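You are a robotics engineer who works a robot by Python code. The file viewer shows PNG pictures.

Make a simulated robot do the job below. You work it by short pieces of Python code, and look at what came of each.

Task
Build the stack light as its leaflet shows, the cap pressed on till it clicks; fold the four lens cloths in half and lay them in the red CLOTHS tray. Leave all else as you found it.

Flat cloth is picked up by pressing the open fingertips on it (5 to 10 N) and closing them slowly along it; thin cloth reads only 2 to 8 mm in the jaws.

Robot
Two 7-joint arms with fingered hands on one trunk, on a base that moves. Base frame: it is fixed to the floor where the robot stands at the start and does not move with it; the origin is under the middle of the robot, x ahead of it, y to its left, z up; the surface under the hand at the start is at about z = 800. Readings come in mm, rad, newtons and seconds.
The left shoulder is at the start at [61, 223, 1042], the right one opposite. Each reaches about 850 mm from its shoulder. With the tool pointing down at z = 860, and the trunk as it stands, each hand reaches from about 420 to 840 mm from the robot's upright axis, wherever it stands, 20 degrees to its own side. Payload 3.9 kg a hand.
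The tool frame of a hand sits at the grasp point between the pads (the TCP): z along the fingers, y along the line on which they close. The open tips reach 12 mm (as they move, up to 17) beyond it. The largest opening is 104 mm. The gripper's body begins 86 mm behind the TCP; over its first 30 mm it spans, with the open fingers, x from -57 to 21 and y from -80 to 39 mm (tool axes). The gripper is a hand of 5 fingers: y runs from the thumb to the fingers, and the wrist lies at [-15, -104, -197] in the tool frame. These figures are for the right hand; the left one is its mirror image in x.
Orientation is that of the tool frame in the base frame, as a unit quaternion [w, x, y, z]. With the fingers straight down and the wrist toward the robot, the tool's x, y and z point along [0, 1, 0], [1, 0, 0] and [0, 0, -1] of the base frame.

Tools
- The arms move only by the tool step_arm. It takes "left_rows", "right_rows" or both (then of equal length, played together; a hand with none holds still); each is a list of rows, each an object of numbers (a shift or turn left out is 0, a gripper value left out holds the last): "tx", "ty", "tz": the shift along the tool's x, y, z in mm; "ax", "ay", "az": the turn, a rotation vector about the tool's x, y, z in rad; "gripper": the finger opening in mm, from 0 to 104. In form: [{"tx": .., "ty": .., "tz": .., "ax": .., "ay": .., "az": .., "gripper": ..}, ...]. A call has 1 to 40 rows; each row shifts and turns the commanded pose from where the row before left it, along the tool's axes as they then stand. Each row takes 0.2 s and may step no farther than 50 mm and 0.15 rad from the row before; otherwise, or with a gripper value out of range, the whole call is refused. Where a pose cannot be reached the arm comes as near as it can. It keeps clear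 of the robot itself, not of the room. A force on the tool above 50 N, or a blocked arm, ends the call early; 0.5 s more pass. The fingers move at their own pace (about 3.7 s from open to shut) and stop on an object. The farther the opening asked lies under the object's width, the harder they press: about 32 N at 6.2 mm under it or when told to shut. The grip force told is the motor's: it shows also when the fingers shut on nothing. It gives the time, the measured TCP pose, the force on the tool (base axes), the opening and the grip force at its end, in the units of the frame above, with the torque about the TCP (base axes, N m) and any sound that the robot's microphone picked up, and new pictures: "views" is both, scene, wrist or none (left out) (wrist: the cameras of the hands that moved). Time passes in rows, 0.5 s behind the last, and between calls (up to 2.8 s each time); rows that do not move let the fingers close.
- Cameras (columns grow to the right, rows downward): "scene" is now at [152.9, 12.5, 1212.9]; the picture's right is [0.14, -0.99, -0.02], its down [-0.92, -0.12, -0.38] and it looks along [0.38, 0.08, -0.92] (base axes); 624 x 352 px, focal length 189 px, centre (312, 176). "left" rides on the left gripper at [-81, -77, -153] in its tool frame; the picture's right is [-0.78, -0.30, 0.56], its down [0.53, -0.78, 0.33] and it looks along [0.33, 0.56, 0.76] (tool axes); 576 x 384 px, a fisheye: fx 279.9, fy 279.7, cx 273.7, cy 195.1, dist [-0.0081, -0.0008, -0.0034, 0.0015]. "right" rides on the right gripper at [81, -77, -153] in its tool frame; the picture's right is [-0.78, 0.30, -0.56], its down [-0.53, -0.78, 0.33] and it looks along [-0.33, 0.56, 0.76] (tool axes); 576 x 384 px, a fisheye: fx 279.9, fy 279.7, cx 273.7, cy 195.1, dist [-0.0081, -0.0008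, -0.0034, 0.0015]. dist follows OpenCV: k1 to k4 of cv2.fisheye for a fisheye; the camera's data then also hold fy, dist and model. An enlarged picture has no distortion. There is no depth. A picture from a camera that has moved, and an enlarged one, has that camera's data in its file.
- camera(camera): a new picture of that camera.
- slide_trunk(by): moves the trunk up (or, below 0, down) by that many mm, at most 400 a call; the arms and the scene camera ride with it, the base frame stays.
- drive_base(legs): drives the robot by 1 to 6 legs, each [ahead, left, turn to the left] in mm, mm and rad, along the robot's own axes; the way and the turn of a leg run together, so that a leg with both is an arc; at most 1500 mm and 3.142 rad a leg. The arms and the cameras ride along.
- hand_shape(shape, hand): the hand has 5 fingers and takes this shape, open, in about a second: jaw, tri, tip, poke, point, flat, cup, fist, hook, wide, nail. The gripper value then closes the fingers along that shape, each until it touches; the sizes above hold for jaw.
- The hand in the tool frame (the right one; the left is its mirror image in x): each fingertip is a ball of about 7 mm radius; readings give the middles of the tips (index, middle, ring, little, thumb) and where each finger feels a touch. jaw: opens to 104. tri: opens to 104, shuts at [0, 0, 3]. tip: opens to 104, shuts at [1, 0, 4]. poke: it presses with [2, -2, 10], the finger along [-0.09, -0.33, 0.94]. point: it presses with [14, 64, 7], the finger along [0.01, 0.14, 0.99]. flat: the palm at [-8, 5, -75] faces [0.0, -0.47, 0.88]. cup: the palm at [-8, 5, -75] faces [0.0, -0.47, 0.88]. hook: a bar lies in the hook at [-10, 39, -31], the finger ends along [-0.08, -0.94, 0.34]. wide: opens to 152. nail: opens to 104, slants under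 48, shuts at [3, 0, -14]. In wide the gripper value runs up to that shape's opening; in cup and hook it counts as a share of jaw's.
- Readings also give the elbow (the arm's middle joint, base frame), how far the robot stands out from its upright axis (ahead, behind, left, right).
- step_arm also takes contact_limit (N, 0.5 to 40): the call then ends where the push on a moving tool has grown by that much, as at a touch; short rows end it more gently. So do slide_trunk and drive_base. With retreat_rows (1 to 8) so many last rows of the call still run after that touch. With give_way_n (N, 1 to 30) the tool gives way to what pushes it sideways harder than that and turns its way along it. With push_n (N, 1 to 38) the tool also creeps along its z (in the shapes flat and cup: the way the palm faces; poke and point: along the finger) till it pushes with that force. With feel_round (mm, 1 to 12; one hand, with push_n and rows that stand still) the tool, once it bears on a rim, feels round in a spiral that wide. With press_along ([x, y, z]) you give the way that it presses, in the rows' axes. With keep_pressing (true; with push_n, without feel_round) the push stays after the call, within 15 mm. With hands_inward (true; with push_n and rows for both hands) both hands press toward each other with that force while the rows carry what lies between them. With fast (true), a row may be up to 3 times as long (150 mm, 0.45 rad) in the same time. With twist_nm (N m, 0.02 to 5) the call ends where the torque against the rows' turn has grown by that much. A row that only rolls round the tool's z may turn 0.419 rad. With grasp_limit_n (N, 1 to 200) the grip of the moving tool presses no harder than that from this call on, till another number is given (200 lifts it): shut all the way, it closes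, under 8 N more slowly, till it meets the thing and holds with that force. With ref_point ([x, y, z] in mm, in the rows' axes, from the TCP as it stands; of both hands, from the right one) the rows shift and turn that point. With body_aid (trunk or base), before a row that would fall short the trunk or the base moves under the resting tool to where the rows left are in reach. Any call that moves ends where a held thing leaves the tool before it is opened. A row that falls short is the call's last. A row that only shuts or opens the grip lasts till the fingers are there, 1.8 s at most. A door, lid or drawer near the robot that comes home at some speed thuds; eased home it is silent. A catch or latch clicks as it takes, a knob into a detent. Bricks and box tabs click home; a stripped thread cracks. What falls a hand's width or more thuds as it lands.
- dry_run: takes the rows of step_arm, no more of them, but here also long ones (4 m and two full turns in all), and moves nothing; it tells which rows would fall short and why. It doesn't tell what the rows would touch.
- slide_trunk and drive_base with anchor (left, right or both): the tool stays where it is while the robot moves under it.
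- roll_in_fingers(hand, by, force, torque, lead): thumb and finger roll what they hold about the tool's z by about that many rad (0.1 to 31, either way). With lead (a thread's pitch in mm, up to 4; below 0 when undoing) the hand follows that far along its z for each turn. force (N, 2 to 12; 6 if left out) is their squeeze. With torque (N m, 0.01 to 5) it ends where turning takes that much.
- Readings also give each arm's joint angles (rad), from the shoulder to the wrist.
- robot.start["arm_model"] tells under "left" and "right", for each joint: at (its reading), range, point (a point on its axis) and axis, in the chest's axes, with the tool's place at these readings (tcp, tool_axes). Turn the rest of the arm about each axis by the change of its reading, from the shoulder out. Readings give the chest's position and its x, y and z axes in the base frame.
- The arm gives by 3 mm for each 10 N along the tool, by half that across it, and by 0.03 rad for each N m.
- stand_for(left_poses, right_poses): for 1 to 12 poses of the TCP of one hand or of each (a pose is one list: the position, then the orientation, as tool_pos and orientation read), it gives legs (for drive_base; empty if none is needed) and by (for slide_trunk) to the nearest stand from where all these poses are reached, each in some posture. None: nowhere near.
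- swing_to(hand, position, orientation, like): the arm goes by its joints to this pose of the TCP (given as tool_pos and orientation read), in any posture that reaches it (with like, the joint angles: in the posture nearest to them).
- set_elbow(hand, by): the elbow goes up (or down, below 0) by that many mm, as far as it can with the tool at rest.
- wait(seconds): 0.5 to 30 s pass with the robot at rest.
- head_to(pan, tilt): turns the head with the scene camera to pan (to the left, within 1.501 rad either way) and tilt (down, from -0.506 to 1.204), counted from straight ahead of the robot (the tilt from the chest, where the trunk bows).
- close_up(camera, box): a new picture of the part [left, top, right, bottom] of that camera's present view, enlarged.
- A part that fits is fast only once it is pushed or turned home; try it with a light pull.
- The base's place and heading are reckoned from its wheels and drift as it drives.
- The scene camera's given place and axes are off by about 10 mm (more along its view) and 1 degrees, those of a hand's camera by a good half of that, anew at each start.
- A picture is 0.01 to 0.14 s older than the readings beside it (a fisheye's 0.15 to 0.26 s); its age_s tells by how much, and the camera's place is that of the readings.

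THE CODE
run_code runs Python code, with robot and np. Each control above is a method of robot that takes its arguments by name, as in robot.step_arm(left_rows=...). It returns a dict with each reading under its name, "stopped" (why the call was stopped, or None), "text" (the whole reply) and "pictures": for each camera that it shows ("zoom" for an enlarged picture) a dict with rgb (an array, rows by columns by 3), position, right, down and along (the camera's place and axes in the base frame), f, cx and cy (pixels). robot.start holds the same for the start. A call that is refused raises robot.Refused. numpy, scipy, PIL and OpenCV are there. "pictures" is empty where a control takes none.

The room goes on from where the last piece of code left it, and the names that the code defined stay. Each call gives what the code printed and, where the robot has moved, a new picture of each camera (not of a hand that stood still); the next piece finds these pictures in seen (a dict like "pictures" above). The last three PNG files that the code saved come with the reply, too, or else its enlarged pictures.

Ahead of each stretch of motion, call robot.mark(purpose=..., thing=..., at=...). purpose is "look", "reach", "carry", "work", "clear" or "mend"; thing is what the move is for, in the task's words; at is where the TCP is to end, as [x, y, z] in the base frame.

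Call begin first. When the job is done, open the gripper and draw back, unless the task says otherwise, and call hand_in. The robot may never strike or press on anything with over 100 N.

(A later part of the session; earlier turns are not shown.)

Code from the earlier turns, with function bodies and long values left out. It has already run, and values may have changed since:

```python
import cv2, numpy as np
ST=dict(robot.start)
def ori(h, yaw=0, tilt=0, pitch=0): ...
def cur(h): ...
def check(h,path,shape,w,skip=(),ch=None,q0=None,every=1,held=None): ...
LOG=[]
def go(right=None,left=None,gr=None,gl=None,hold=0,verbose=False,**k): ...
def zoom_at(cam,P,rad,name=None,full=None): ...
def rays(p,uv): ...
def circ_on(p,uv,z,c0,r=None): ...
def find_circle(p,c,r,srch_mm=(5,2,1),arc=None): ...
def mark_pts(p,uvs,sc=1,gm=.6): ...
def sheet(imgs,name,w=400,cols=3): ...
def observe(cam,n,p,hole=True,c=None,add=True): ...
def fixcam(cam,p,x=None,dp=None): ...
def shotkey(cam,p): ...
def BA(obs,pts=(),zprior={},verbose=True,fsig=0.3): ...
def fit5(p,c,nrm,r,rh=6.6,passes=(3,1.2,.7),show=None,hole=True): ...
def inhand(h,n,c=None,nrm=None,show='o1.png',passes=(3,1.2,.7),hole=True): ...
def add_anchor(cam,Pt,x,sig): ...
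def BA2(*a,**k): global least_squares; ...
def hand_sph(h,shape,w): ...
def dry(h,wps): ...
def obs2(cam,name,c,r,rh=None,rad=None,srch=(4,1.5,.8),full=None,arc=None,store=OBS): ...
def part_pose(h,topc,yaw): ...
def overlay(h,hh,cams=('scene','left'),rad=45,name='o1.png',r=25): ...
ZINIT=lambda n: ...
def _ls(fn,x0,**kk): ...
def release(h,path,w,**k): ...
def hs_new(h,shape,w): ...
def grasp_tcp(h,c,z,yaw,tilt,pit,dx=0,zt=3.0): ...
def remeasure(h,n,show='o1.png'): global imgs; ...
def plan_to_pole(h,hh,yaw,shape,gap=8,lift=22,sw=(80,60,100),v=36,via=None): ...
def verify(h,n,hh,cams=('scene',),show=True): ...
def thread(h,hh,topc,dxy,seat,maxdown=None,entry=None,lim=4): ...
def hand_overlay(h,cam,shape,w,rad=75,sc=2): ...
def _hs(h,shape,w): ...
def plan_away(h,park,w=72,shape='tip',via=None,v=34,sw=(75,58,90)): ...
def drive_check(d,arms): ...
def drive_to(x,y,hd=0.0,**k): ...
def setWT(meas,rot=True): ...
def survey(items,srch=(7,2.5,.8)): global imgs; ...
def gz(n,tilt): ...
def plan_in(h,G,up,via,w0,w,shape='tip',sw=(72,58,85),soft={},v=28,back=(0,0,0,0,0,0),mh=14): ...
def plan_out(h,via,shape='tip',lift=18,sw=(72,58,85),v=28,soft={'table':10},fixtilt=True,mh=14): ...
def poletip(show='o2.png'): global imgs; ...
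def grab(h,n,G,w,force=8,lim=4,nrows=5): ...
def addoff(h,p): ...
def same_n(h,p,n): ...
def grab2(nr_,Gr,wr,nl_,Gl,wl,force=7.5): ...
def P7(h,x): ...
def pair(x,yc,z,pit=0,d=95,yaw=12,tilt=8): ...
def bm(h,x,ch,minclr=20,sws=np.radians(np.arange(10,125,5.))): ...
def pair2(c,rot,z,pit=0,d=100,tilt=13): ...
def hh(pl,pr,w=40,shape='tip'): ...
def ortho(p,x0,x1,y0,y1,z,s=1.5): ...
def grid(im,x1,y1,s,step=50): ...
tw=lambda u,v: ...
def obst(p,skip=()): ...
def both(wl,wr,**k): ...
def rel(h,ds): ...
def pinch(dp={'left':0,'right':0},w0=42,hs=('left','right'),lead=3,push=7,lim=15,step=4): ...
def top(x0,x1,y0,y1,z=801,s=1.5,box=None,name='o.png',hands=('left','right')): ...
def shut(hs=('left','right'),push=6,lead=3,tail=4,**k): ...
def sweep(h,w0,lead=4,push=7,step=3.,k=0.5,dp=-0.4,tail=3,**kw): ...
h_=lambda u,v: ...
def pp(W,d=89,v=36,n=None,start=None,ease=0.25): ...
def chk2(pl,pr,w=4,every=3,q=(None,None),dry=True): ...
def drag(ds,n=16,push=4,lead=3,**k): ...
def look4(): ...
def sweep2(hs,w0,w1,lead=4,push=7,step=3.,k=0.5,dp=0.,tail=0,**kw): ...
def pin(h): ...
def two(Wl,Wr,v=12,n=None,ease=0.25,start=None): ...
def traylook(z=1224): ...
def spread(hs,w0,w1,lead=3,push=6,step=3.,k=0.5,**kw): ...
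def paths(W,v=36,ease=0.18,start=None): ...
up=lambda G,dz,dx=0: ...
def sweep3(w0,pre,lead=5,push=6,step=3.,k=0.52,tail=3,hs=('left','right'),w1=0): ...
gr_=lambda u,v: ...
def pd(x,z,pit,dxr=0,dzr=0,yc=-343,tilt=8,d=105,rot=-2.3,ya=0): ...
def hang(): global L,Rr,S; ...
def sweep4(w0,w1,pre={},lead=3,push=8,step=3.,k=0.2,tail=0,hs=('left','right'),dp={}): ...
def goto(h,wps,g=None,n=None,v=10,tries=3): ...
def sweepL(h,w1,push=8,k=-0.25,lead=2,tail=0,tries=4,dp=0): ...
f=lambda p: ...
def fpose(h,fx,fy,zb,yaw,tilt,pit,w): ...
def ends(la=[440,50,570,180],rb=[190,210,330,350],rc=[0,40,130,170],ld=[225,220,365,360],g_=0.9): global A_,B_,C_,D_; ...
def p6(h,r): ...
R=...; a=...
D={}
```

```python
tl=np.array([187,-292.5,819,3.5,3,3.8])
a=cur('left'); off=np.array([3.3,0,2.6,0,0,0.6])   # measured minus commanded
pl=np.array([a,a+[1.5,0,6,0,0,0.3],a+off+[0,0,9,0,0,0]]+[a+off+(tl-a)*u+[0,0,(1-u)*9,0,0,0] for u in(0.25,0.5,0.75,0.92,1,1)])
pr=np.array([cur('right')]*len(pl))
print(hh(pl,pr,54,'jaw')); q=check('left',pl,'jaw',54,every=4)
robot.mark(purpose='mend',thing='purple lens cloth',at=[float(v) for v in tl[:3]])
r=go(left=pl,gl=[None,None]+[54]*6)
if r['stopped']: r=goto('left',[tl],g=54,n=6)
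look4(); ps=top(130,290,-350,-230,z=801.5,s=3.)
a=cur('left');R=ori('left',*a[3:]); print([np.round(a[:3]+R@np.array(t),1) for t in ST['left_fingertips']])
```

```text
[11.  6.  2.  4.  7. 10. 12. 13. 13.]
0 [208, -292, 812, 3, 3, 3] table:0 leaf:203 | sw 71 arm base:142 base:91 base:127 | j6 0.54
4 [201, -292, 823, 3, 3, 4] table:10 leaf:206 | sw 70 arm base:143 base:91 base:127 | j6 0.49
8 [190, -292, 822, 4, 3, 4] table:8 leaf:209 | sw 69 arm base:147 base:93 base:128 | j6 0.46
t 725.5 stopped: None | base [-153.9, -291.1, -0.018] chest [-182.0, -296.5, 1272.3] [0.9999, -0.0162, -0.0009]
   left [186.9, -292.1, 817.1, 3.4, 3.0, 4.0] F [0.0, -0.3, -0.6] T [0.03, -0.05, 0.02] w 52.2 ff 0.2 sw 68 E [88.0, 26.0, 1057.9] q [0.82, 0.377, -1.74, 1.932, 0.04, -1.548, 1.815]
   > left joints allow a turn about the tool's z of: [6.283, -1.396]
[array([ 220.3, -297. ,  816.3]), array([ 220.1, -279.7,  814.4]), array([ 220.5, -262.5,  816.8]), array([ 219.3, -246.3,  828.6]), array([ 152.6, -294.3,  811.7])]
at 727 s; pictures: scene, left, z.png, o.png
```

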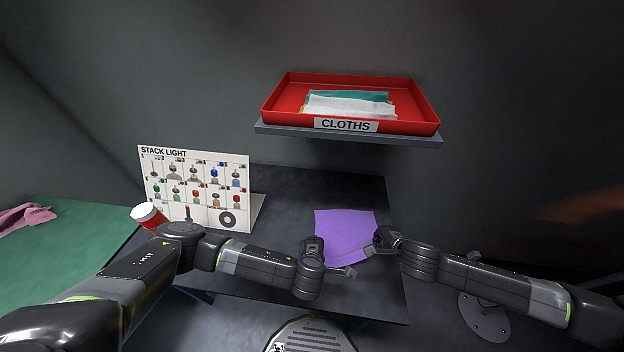

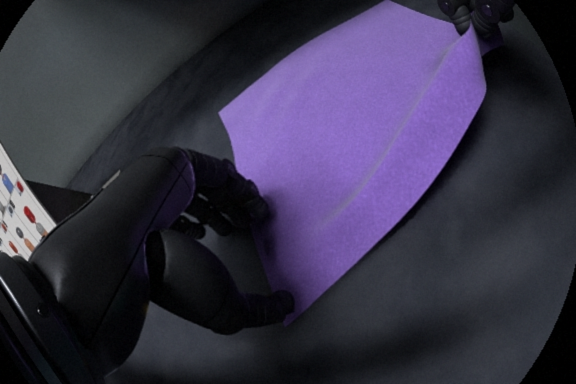

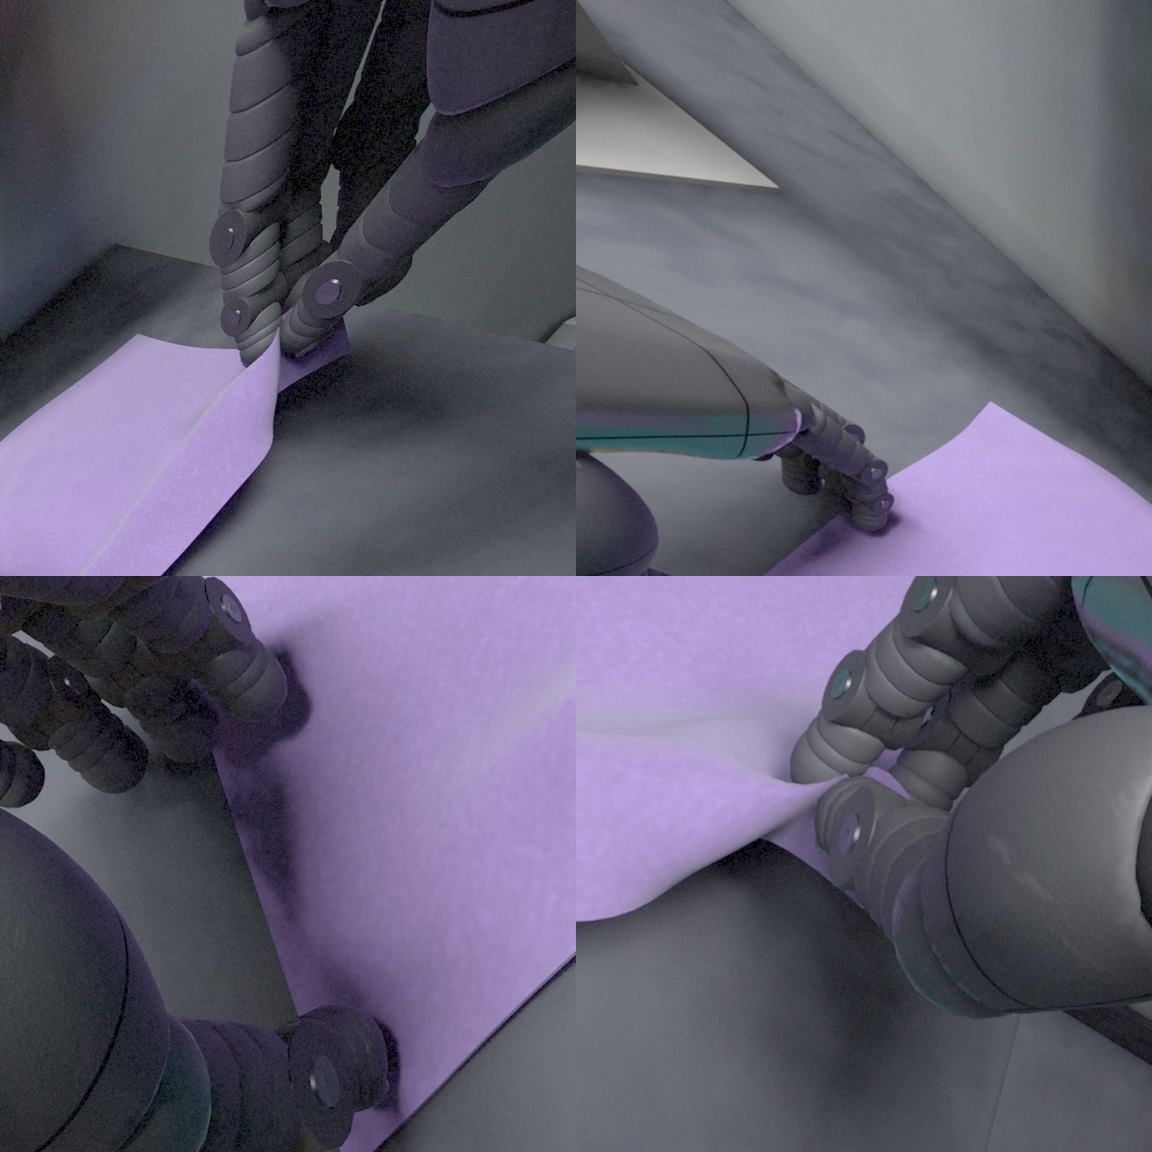

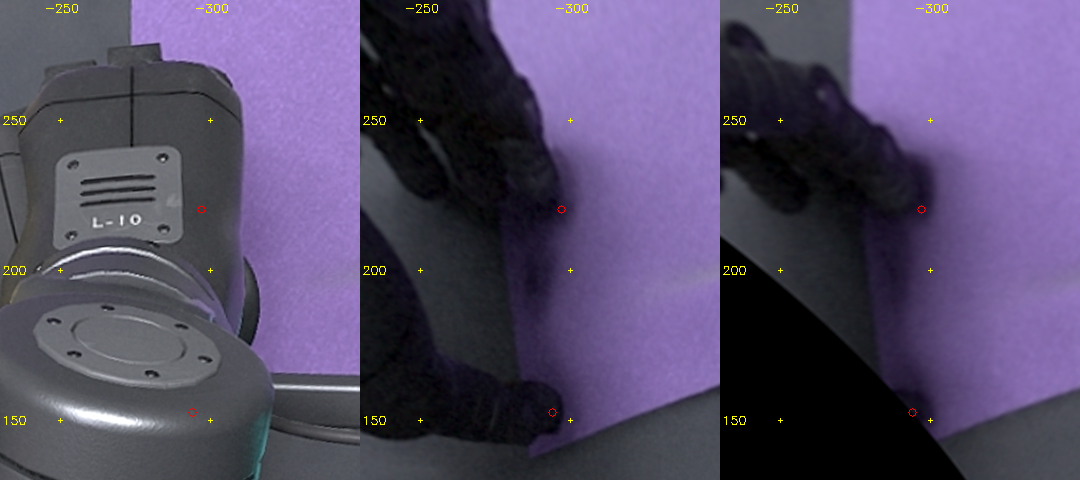

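```python
robot.mark(purpose='reach',thing='purple lens cloth',at=[180.,-296.,812.])
r=sweep4(51,30,pre={'left':[-1,-4,-3.5,0,0,-0.8]},lead=4,push=9,k=0.3,hs=('left',),dp={'left':1.3})
look4()
a=cur('left');R=ori('left',*a[3:]); print([np.round(a[:3]+R@np.array(t),1) for t in ST['left_fingertips']])
```

```text
t 730.1 stopped: None | base [-154.0, -291.0, -0.018] chest [-182.7, -296.3, 1272.4] [0.9999, -0.0162, -0.0004]
   left [181.5, -297.5, 810.3, 3.3, 3.2, 4.8] F [1.4, 0.4, 8.7] T [0.14, -0.2, 0.06] w 26.9 ff 3.4 sw 67 E [84.0, 20.0, 1050.0] q [0.794, 0.358, -1.747, 1.911, 0.0, -1.553, 1.824]
   > left joints allow a turn about the tool's z of: [6.283, -0.873]
[array([ 197.3, -301.9,  808.9]), array([ 202.7, -285.5,  809.5]), array([ 196.5, -268.8,  809.7]), array([ 197.5, -252.5,  821.2]), array([ 172. , -299. ,  809.8])]
at 731 s; pictures: scene, left, z.png
```

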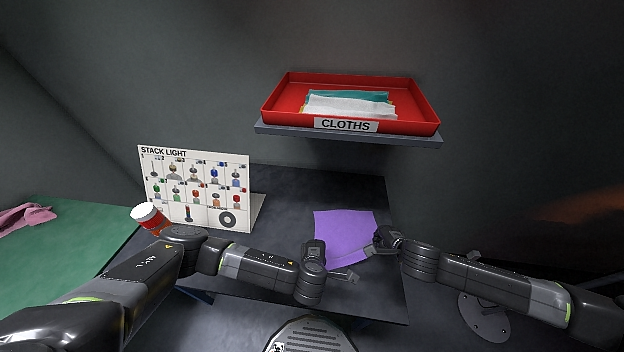

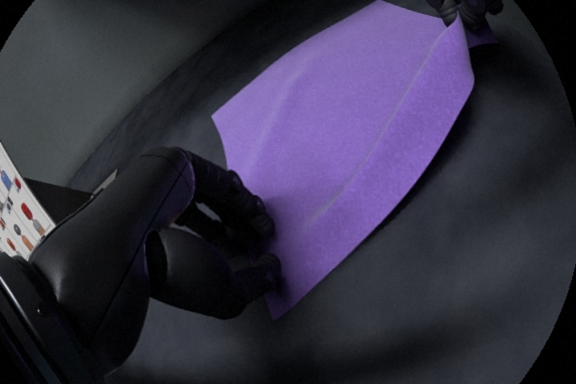

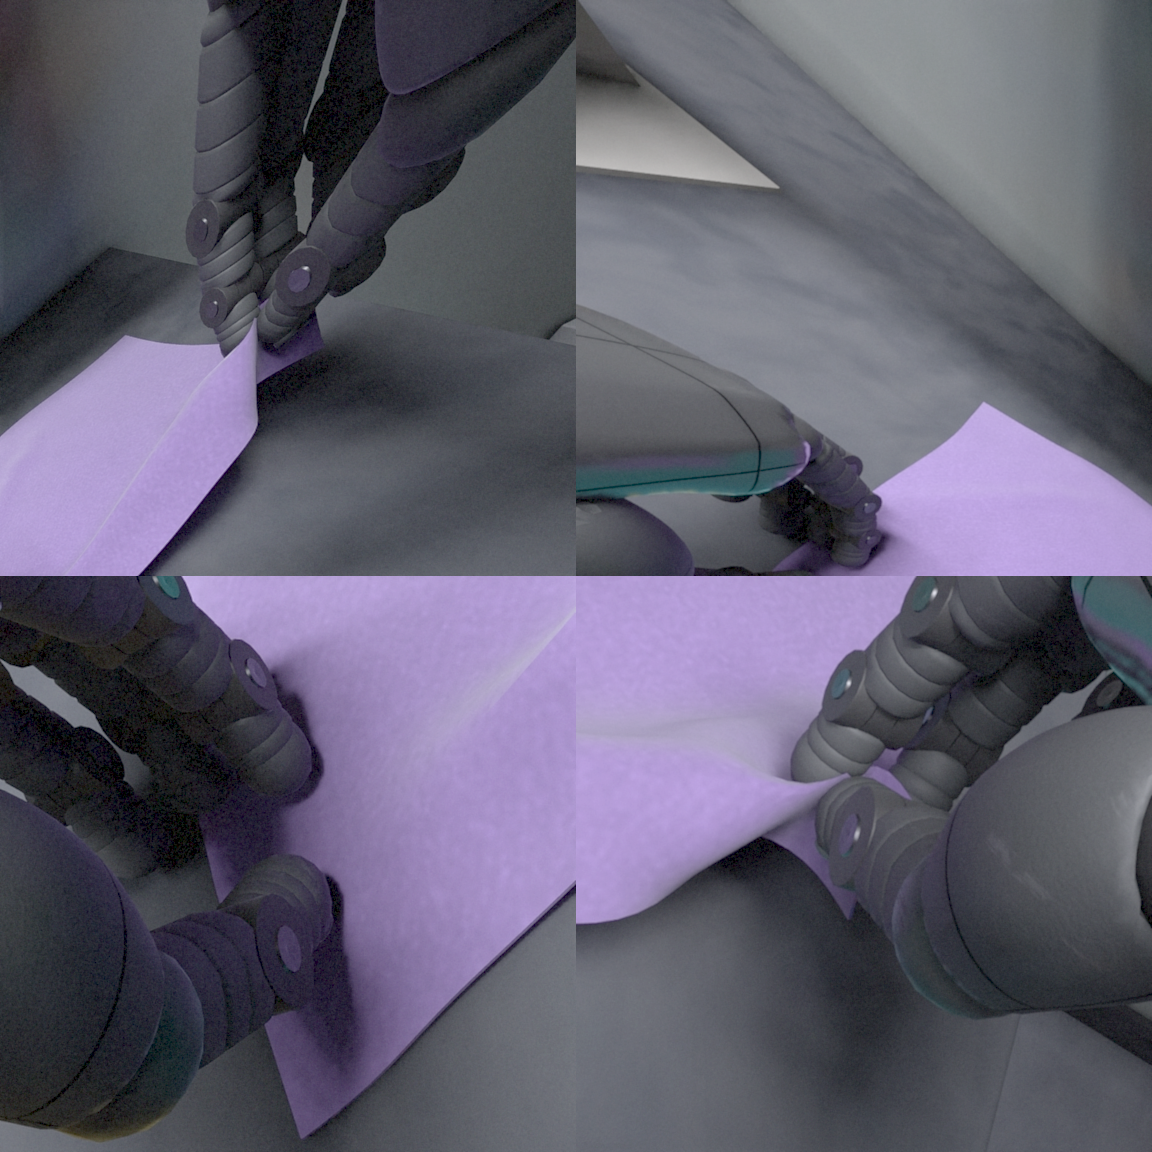

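```python
def anchored(h,seq,w0):
    a=cur(h); F=a[:3]+ori(h,*a[3:])@np.array([0,w0/2+7.5,4.]); out=[a]
    for w,p in seq:
        o=np.array([a[3],a[4],p]); out.append(np.r_[F-ori(h,*o)@np.array([0,w/2+7.5,4.]),o])
    return np.array(out)
seq=[(30,1.5),(30,-2.),(36,-2.5),(42,-2.5),(48,-2.5),(54,-2.5),(57,-2.),(57,-1.)]
pl=anchored('left',seq,29); pl[1:,2]+=1.5
print(pl.round(1))
print(hh(pl,np.array([cur('right')]*len(pl)),54,'jaw')); q=check('left',pl,'jaw',54,every=4)
robot.mark(purpose='mend',thing='purple lens cloth',at=[float(v) for v in pl[-1,:3]])
r=go(left=pl,gl=[None,None]+[s[0] for s in seq[2:]],push_n=2.5)
look4(); ps=top(110,270,-360,-240,z=801.5,s=3.)
a=cur('left');R=ori('left',*a[3:]); print([np.round(a[:3]+R@np.array(t),1) for t in ST['left_fingertips']])
```

```text
[[ 181.5 -297.5  810.3    3.3    3.2    4.8]
 [ 181.2 -297.5  813.1    3.3    3.2    1.5]
 [ 181.4 -297.5  814.4    3.3    3.2   -2. ]
 [ 178.5 -297.7  814.8    3.3    3.2   -2.5]
 [ 175.5 -297.8  814.9    3.3    3.2   -2.5]
 [ 172.5 -298.   815.     3.3    3.2   -2.5]
 [ 169.5 -298.2  815.1    3.3    3.2   -2.5]
 [ 167.9 -298.3  814.9    3.3    3.2   -2. ]
 [ 167.9 -298.3  814.3    3.3    3.2   -1. ]]
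[24. 14.  4.  4.  5.  7.  8. 10. 13.]
0 [182, -298, 810, 3, 3, 5] table:-3 leaf:214 | sw 67 arm table:145 base:101 base:127 | j6 0.46
4 [175, -298, 815, 3, 3, -2] table:1 leaf:214 | sw 67 arm table:146 base:96 base:122 | j6 0.48
8 [168, -298, 814, 3, 3, -1] table:2 leaf:217 | sw 66 arm table:145 base:98 base:123 | j6 0.46
t 732.8 stopped: None | base [-154.0, -291.1, -0.018] chest [-182.7, -296.4, 1272.3] [0.9999, -0.0162, -0.0003]
   left [165.7, -298.3, 812.9, 3.3, 2.9, -0.9] F [-0.7, 0.4, 4.5] T [0.1, -0.23, 0.04] w 58.2 ff 0.1 sw 65 E [83.0, 22.0, 1050.0] q [0.789, 0.363, -1.702, 1.941, 0.11, -1.564, 1.784]
   > left joints allow a turn about the tool's z of: [1.745, -1.396]
[array([ 202. , -301.6,  808.9]), array([ 202.4, -285.3,  808.2]), array([ 200.1, -268.7,  810.2]), array([ 200.7, -253.2,  822. ]), array([ 128.9, -299.1,  810.2])]
at 735 s; pictures: scene, left, z.png, o.png
```

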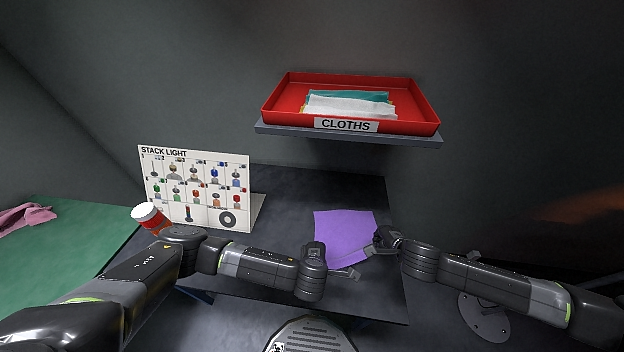

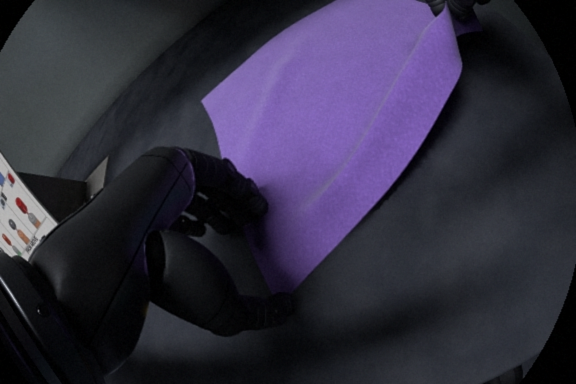

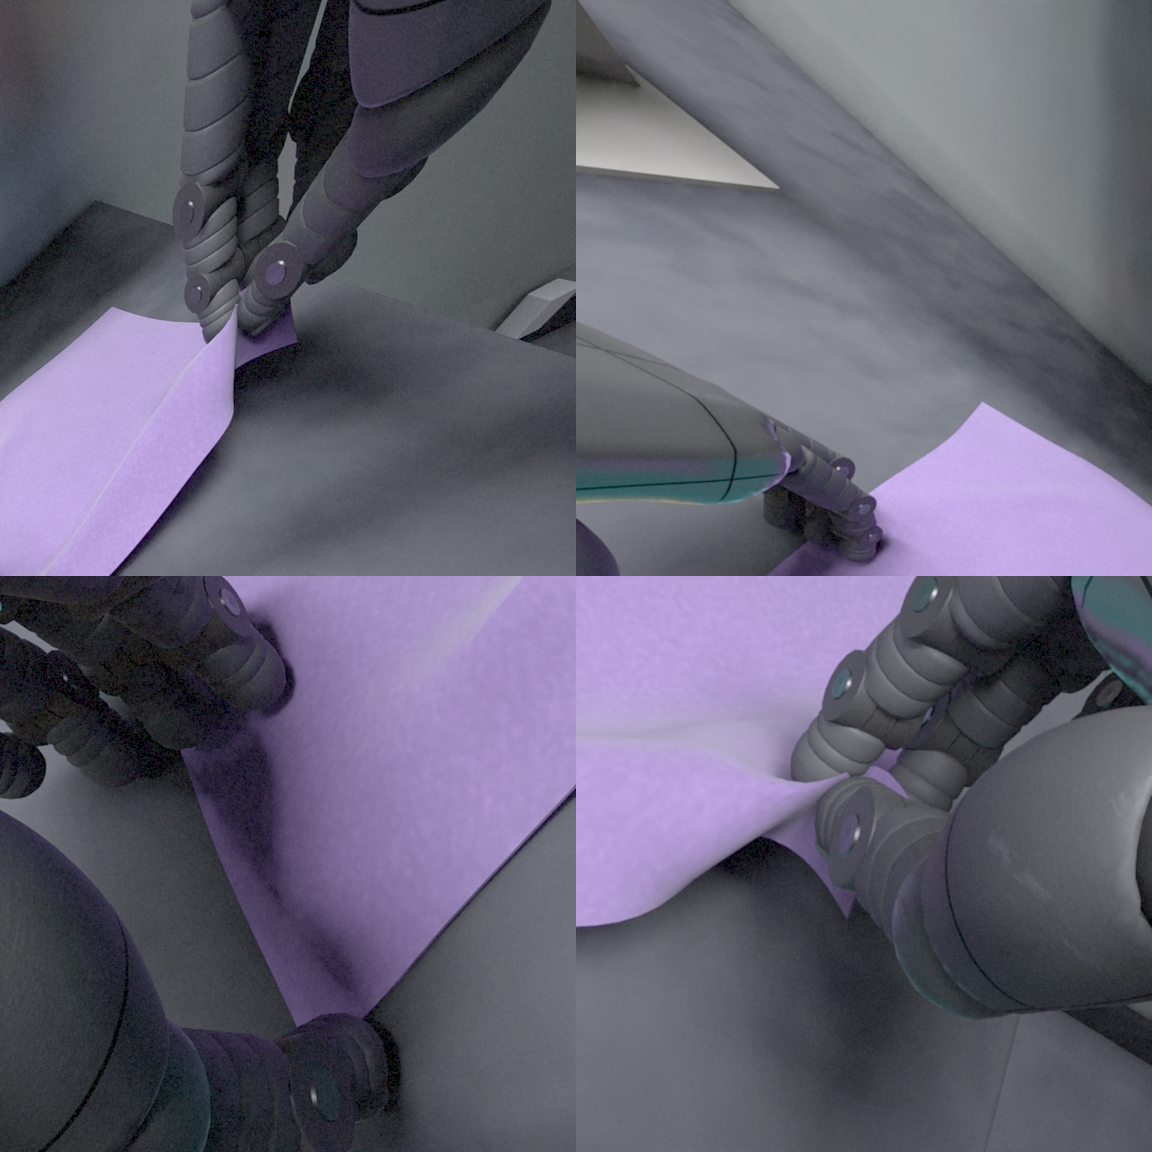

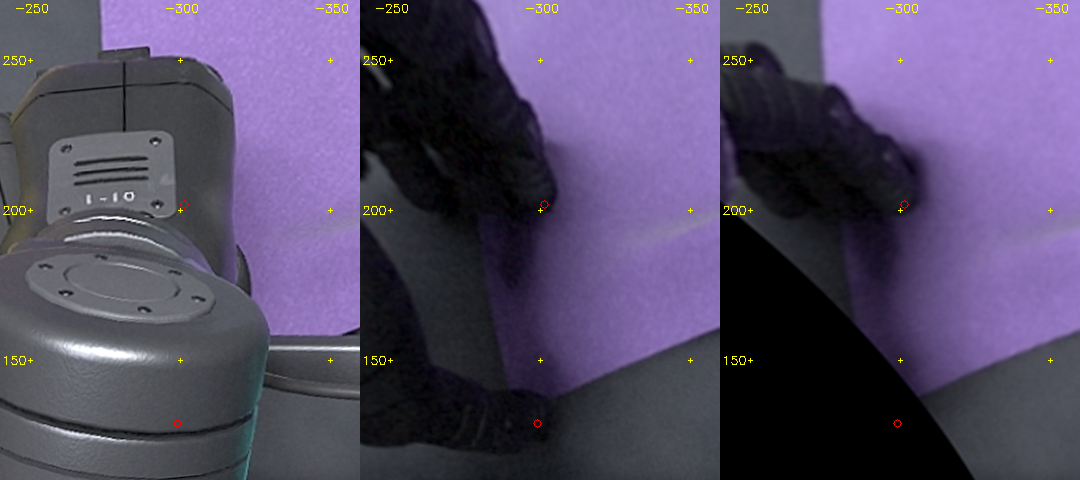

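```python
a=cur('left'); F=a[:3]+ori('left',*a[3:])@np.array([0,57/2+7.5,4.])
def at(yaw,p,w=57,dx=0):
    o=np.array([yaw,3.,p]); return np.r_[F+dx*np.array([np.cos(np.radians(yaw)),np.sin(np.radians(yaw)),0])-ori('left',*o)@np.array([0,w/2+7.5,4.]),o]
rows=[a,at(6,-0.5),at(9,1.0),at(9.5,2.6),at(9.5,2.7),at(9.5,2.7)]; ws=[None]*5
for w in range(54,35,-3):
    rows.append(at(9.5,2.7+(57-w)/21*0.8,w,-(57-w)*0.75)); ws.append(w)
pl=np.array(rows); print(pl.round(1))
c=hh(pl,np.array([cur('right')]*len(pl)),50,'jaw'); print(c); q=check('left',pl,'jaw',50,every=4)
if c.min()>-3:
    robot.mark(purpose='reach',thing='purple lens cloth',at=[float(v) for v in pl[-1,:3]])
    r=go(left=pl,gl=ws,push_n=6)
    look4()
    a=cur('left');R=ori('left',*a[3:]); print([np.round(a[:3]+R@np.array(t),1) for t in ST['left_fingertips']])
```

```text
[[ 1.657e+02 -2.983e+02  8.129e+02  3.300e+00  2.900e+00 -9.000e-01]
 [ 1.658e+02 -3.000e+02  8.127e+02  6.000e+00  3.000e+00 -5.000e-01]
 [ 1.659e+02 -3.019e+02  8.117e+02  9.000e+00  3.000e+00  1.000e+00]
 [ 1.659e+02 -3.022e+02  8.107e+02  9.500e+00  3.000e+00  2.600e+00]
 [ 1.659e+02 -3.022e+02  8.106e+02  9.500e+00  3.000e+00  2.700e+00]
 [ 1.659e+02 -3.022e+02  8.106e+02  9.500e+00  3.000e+00  2.700e+00]
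 [ 1.652e+02 -3.023e+02  8.106e+02  9.500e+00  3.000e+00  2.800e+00]
 [ 1.644e+02 -3.024e+02  8.106e+02  9.500e+00  3.000e+00  2.900e+00]
 [ 1.637e+02 -3.026e+02  8.107e+02  9.500e+00  3.000e+00  3.000e+00]
 [ 1.629e+02 -3.027e+02  8.107e+02  9.500e+00  3.000e+00  3.200e+00]
 [ 1.622e+02 -3.028e+02  8.107e+02  9.500e+00  3.000e+00  3.300e+00]
 [ 1.614e+02 -3.029e+02  8.107e+02  9.500e+00  3.000e+00  3.400e+00]
 [ 1.607e+02 -3.031e+02  8.108e+02  9.500e+00  3.000e+00  3.500e+00]]
[16. 12. 12. 17. 17. 17. 18. 18. 19. 20. 21. 22. 22.]
0 [166, -298, 813, 3, 3, -1] table:1 leaf:217 | sw 65 arm table:144 base:100 base:123 | j6 0.45
4 [166, -302, 811, 10, 3, 3] table:-2 leaf:220 | sw 62 arm table:139 base:118 base:134 | j6 0.35
8 [164, -303, 811, 10, 3, 3] table:-2 foot:221 | sw 61 arm table:139 base:119 base:135 | j6 0.34
12 [161, -303, 811, 10, 3, 4] table:-2 foot:222 | sw 61 arm table:139 base:120 base:137 | j6 0.33
t 737.8 stopped: stopped in row 12 (left hand): the held thing left the tool; the commanded pose is now the measured one | base [-153.9, -291.1, -0.018] chest [-181.7, -296.6, 1272.4] [0.9999, -0.0162, -0.0011]
   left [163.2, -302.5, 812.7, 9.4, 3.2, 2.6] F [2.3, -0.5, 2.9] T [0.07, 0.0, 0.06] w 32.2 ff 0.1 sw 60 E [74.0, 6.0, 1036.0] q [0.737, 0.314, -1.7, 1.922, 0.014, -1.674, 1.869]
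   > left joints allow a turn about the tool's z of: [6.283, -1.222]
   > stopped in row 12 (left hand): the held thing left the tool; the commanded pose is now the measured one
[array([ 188.4, -304.9,  809.6]), array([ 186.6, -288.6,  809.3]), array([ 183.1, -271.4,  812. ]), array([ 181.8, -255.4,  823.4]), array([ 143.6, -306.2,  809.4])]
at 738 s; pictures: scene, left, z.png
```

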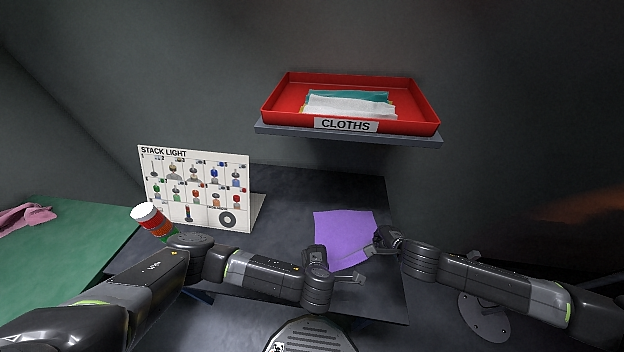

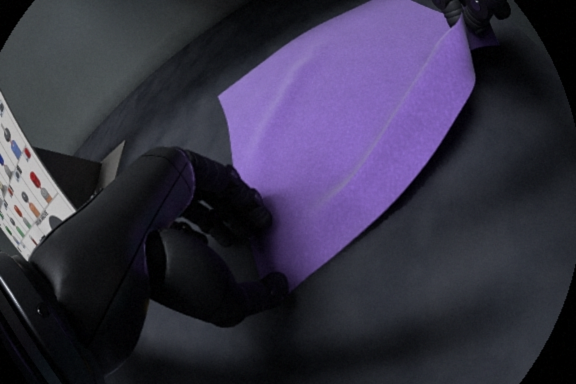

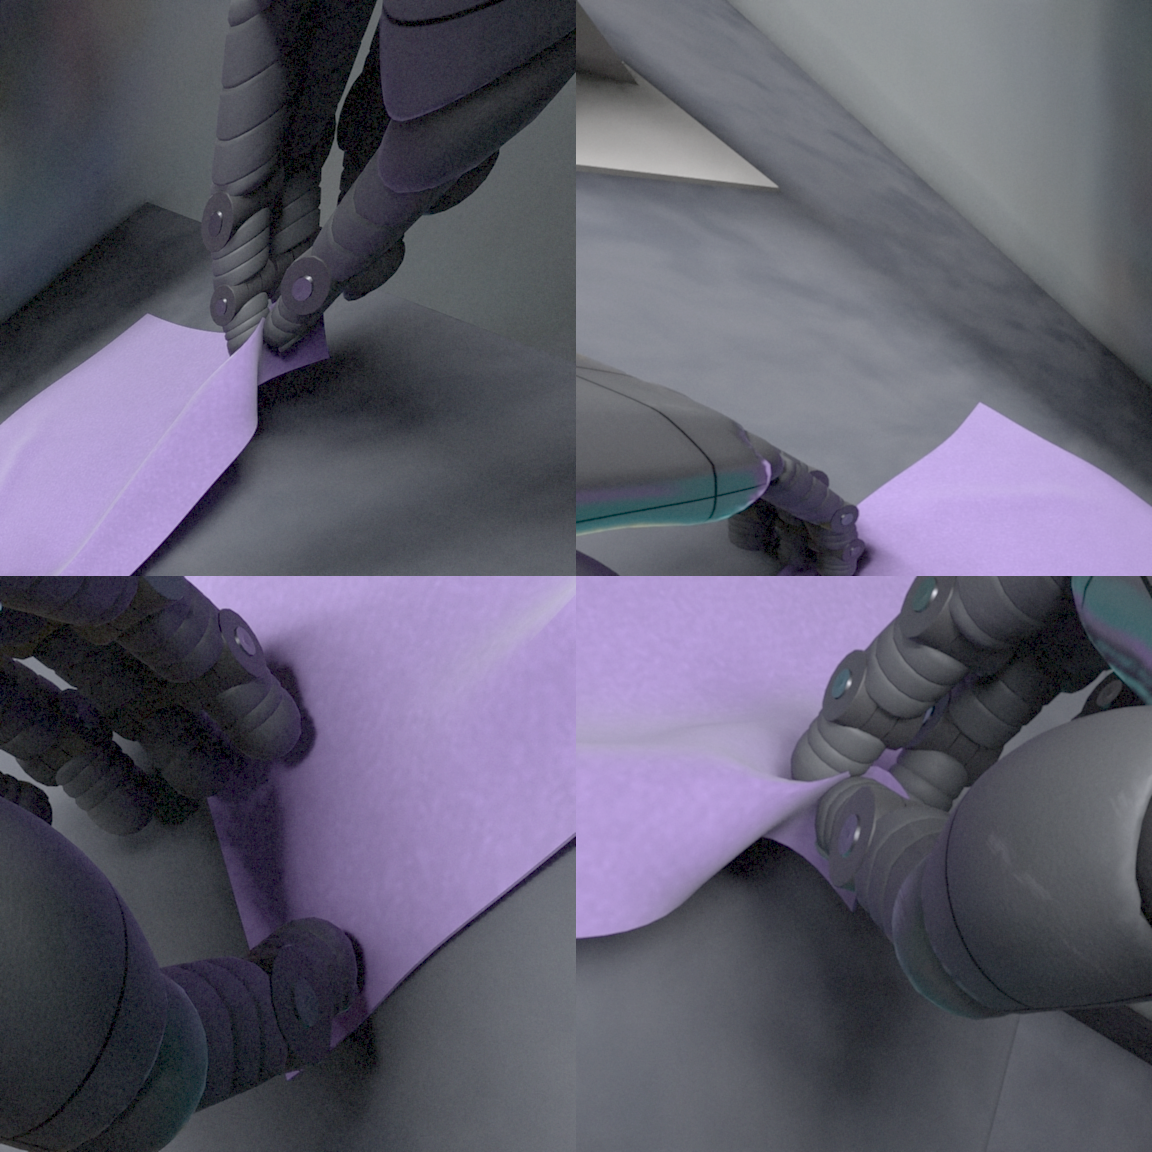

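```python
a=cur('left'); Tm=a[:3]+ori('left',*a[3:])@np.array([0,-(33/2+7.5),3.1])
def att(p,w,yaw=9.4,dx=0):
    o=np.array([yaw,3.,p]); return np.r_[Tm+dx*np.array([np.cos(np.radians(yaw)),np.sin(np.radians(yaw)),0])-ori('left',*o)@np.array([0,-(w/2+7.5),3.1]),o]
seq=[(6,None),(6.5,39),(6.5,45),(6.2,51),(6,57),(5.5,63),(5,69),(4.5,75),(3.8,78),(2.8,78),(2.0,78),(2.0,78)]
pl=np.array([a]+[att(p,w or 33,yaw=9.4-2.4*min(1,i/8)) for i,(p,w) in enumerate(seq)]); print(pl.round(1)[[0,1,5,9,-1]])
c=hh(pl,np.array([cur('right')]*len(pl)),70,'jaw'); print(c); q=check('left',pl,'jaw',70,every=4)
if c.min()>-3:
    robot.mark(purpose='mend',thing='purple lens cloth',at=[float(v) for v in pl[-1,:3]])
    r=go(left=pl,gl=[s[1] for s in seq],push_n=2)
    look4(); ps=top(110,270,-360,-240,z=801.5,s=3.)
    a=cur('left');R=ori('left',*a[3:]); print([np.round(a[:3]+R@np.array(t),1) for t in ST['left_fingertips']])
```

```text
[[ 163.2 -302.5  812.7    9.4    3.2    2.6]
 [ 162.9 -302.6  814.1    9.4    3.     6. ]
 [ 174.8 -301.3  815.4    8.2    3.     6. ]
 [ 185.5 -300.8  814.7    7.     3.     3.8]
 [ 185.7 -300.8  813.2    7.     3.     2. ]]
[18. 27. 27. 25. 22. 20. 17. 14. 12. 10.  8.  7.  7.]
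0 [163, -302, 813, 9, 3, 3] table:0 foot:219 | sw 61 arm table:139 base:118 base:132 | j6 0.34
4 [172, -302, 815, 8, 3, 6] table:-0 foot:218 | sw 62 arm table:139 base:118 base:136 | j6 0.34
8 [184, -301, 815, 7, 3, 4] table:1 leaf:215 | sw 64 arm table:141 base:111 base:131 | j6 0.39
12 [186, -301, 813, 7, 3, 2] table:1 leaf:214 | sw 64 arm table:141 base:108 base:128 | j6 0.42
t 741.3 stopped: None | base [-153.9, -291.1, -0.018] chest [-182.5, -296.7, 1272.3] [0.9999, -0.0162, -0.0005]
   left [183.7, -301.6, 812.4, 6.9, 3.3, 1.5] F [-2.8, -0.7, 2.9] T [0.02, 0.08, 0.04] w 77.7 ff 0.1 sw 63 E [80.0, 13.0, 1044.0] q [0.766, 0.335, -1.669, 1.888, 0.065, -1.587, 1.805]
   > left joints allow a turn about the tool's z of: [1.92, -0.698]
[array([ 230. , -302.5,  810.3]), array([ 228. , -285.5,  809.2]), array([ 226. , -268.9,  812.4]), array([ 223.7, -253.2,  825. ]), array([ 135.2, -307.8,  807.6])]
at 743 s; pictures: scene, left, z.png, o.png
```

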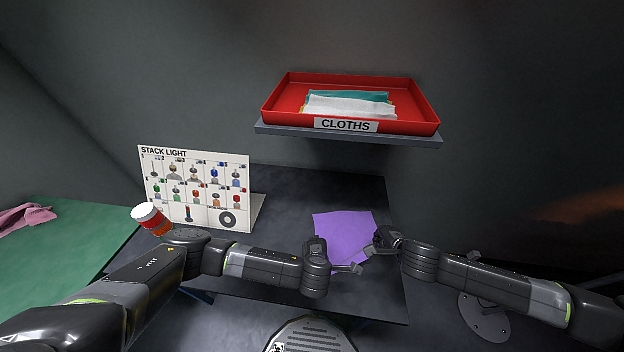

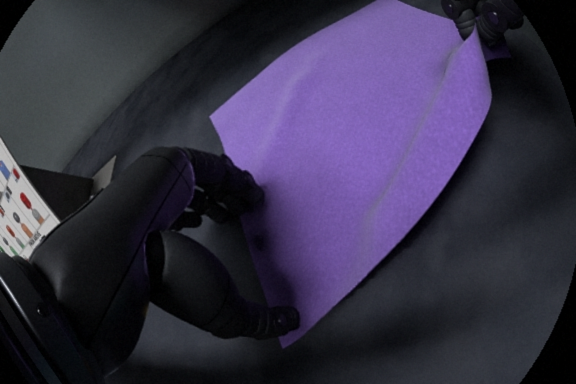

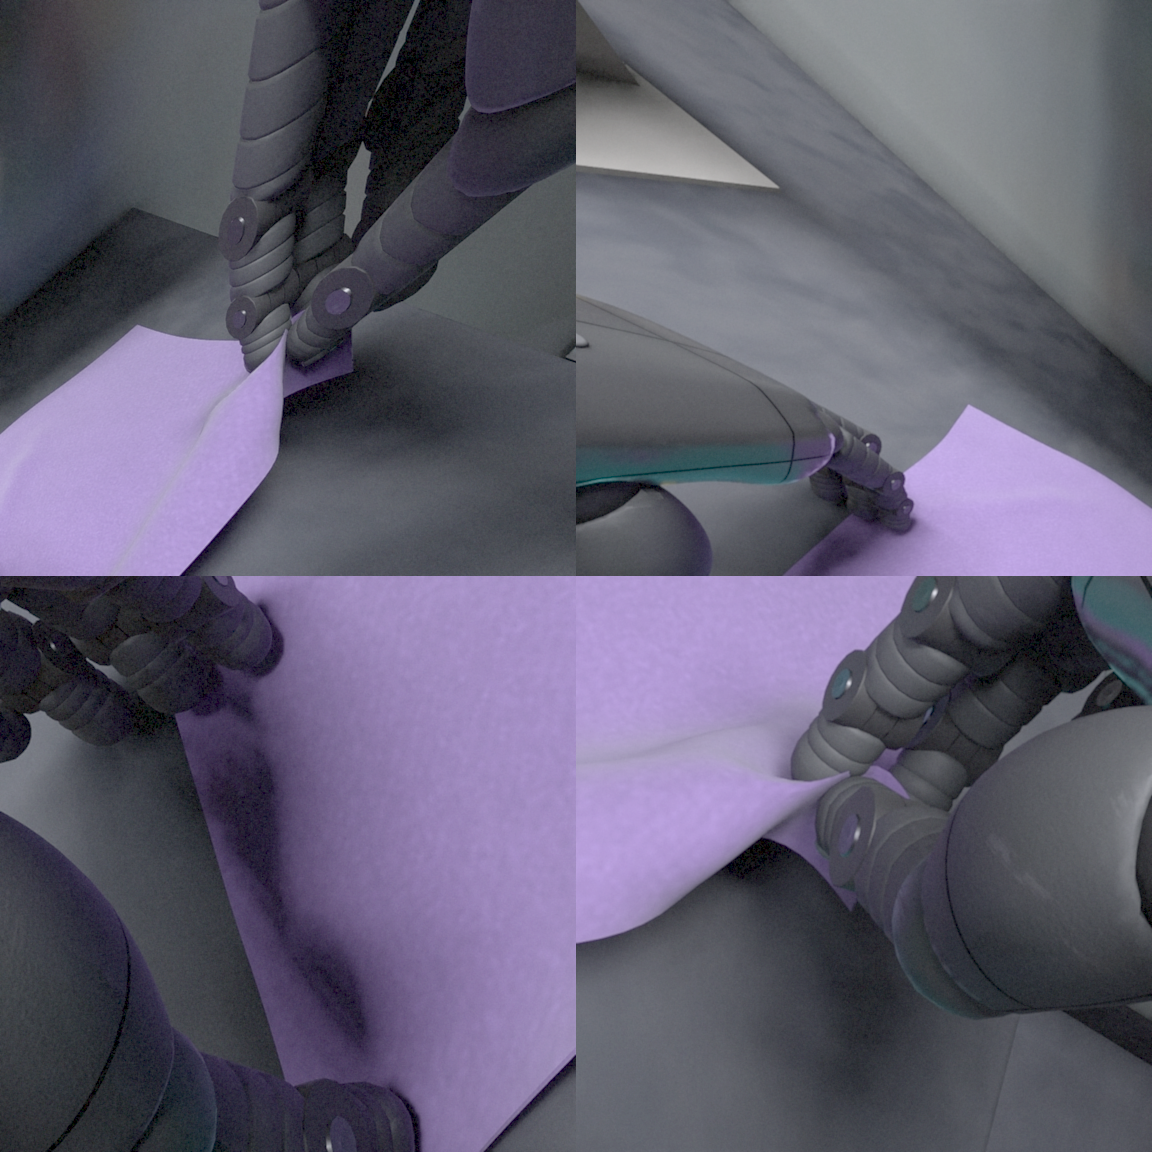

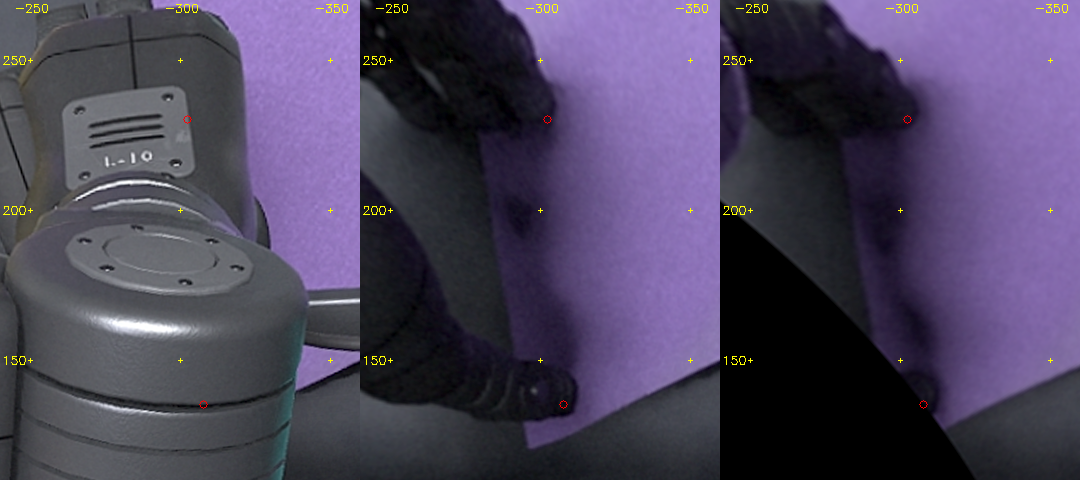

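```python
robot.mark(purpose='reach',thing='purple lens cloth',at=[178.,-302.,812.])
r=sweep4(78,60,pre={'left':[-1.5,0,0,0,0,-0.3]},lead=2,push=6,k=0.3,hs=('left',),dp={'left':0.5})
look4()
a=cur('left');R=ori('left',*a[3:]); print([np.round(a[:3]+R@np.array(t),1) for t in ST['left_fingertips']])
```

```text
t 745.2 stopped: None | base [-153.9, -291.1, -0.018] chest [-183.3, -296.6, 1272.3] [0.9999, -0.0162, 0.0001]
   left [175.9, -303.0, 812.6, 6.9, 3.2, 1.3] F [-3.6, -0.7, 5.2] T [0.02, 0.24, 0.02] w 52.9 ff 0.0 sw 62 E [78.0, 12.0, 1041.0] q [0.756, 0.332, -1.672, 1.902, 0.058, -1.602, 1.806]
   > left joints allow a turn about the tool's z of: [1.92, -0.698]
[array([ 207.3, -305.7,  810.5]), array([ 209.6, -288.3,  809.3]), array([ 204.2, -271.3,  811.3]), array([ 204.4, -256.3,  822.6]), array([ 141.6, -306.9,  809.3])]
at 746 s; pictures: scene, left, z.png
```

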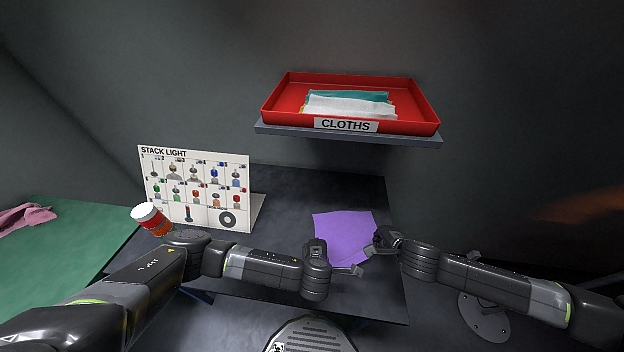

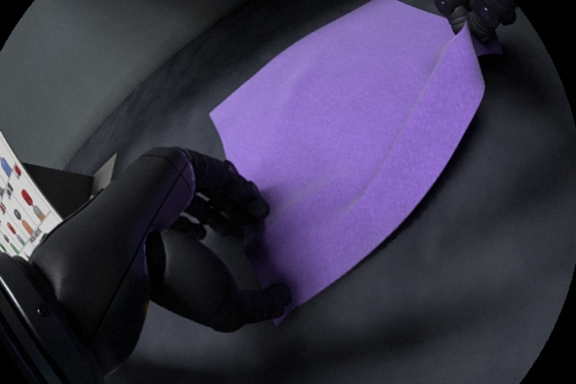

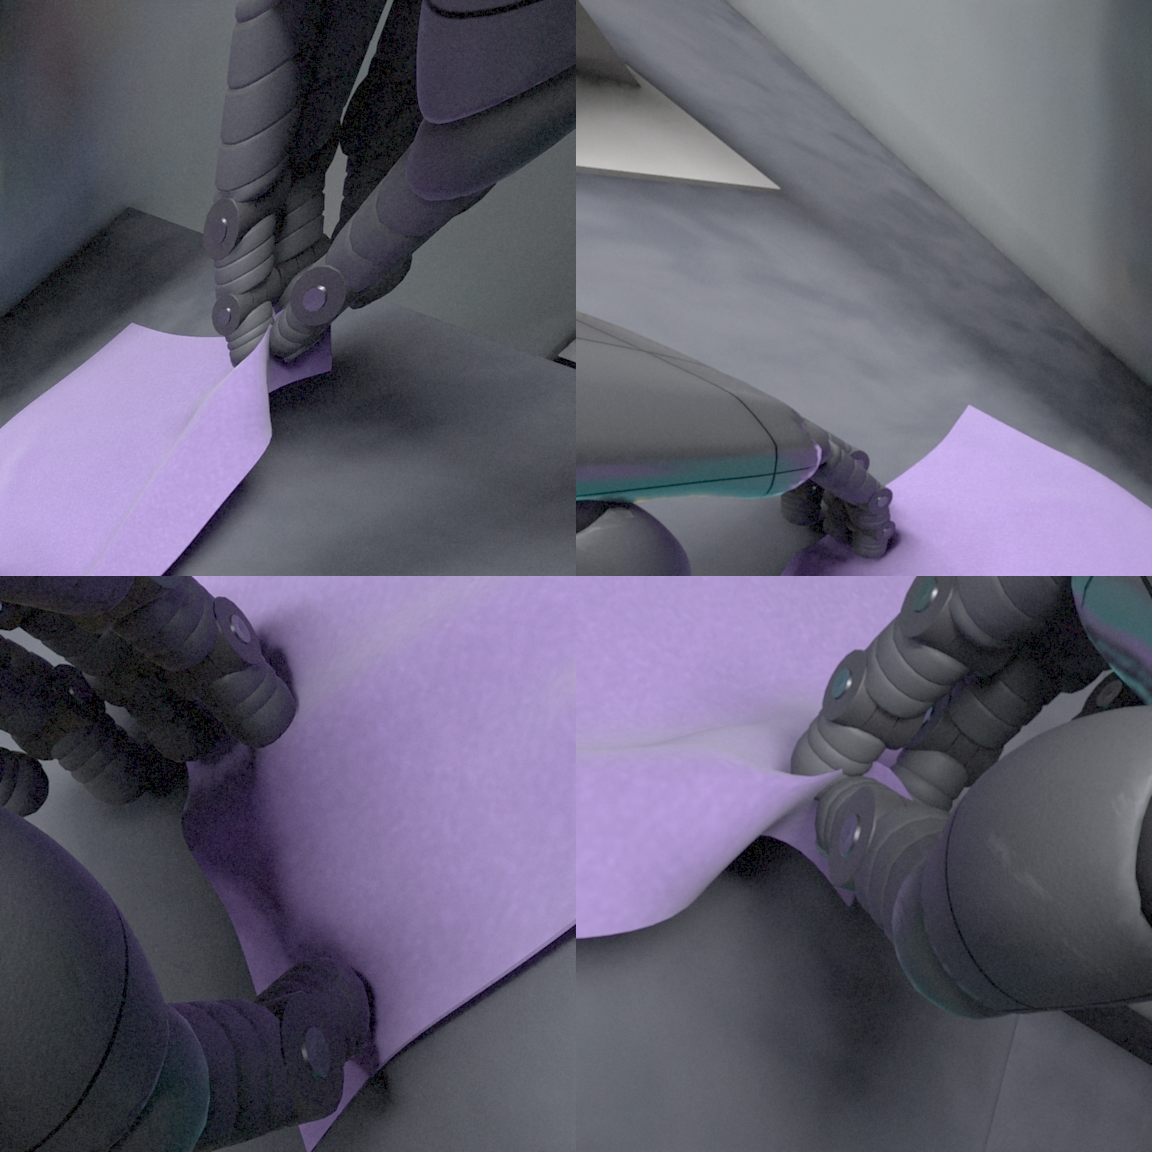

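```python
robot.mark(purpose='reach',thing='purple lens cloth',at=[182.,-302.,812.])
r=sweep4(57,39,lead=0,push=5,k=-0.3,hs=('left',),dp={'left':0.7})
look4()
a=cur('left');R=ori('left',*a[3:]); print([np.round(a[:3]+R@np.array(t),1) for t in ST['left_fingertips']])
```

```text
t 747.5 stopped: None | base [-153.8, -291.0, -0.018] chest [-182.0, -296.7, 1272.4] [0.9999, -0.0162, -0.0008]
   left [184.0, -301.6, 812.2, 7.0, 3.3, 2.8] F [0.8, -0.7, 2.3] T [0.0, -0.13, 0.03] w 24.6 ff 3.9 sw 63 E [78.0, 12.0, 1042.0] q [0.757, 0.335, -1.674, 1.892, 0.031, -1.593, 1.812]
   > left joints allow a turn about the tool's z of: [1.92, -1.222]
[array([ 199.2, -305.7,  810.4]), array([ 203.3, -288.1,  809.5]), array([ 196.6, -273.1,  809.8]), array([ 197.2, -257.1,  822.2]), array([ 173.6, -304. ,  810.7])]
at 748 s; pictures: scene, left, z.png
```

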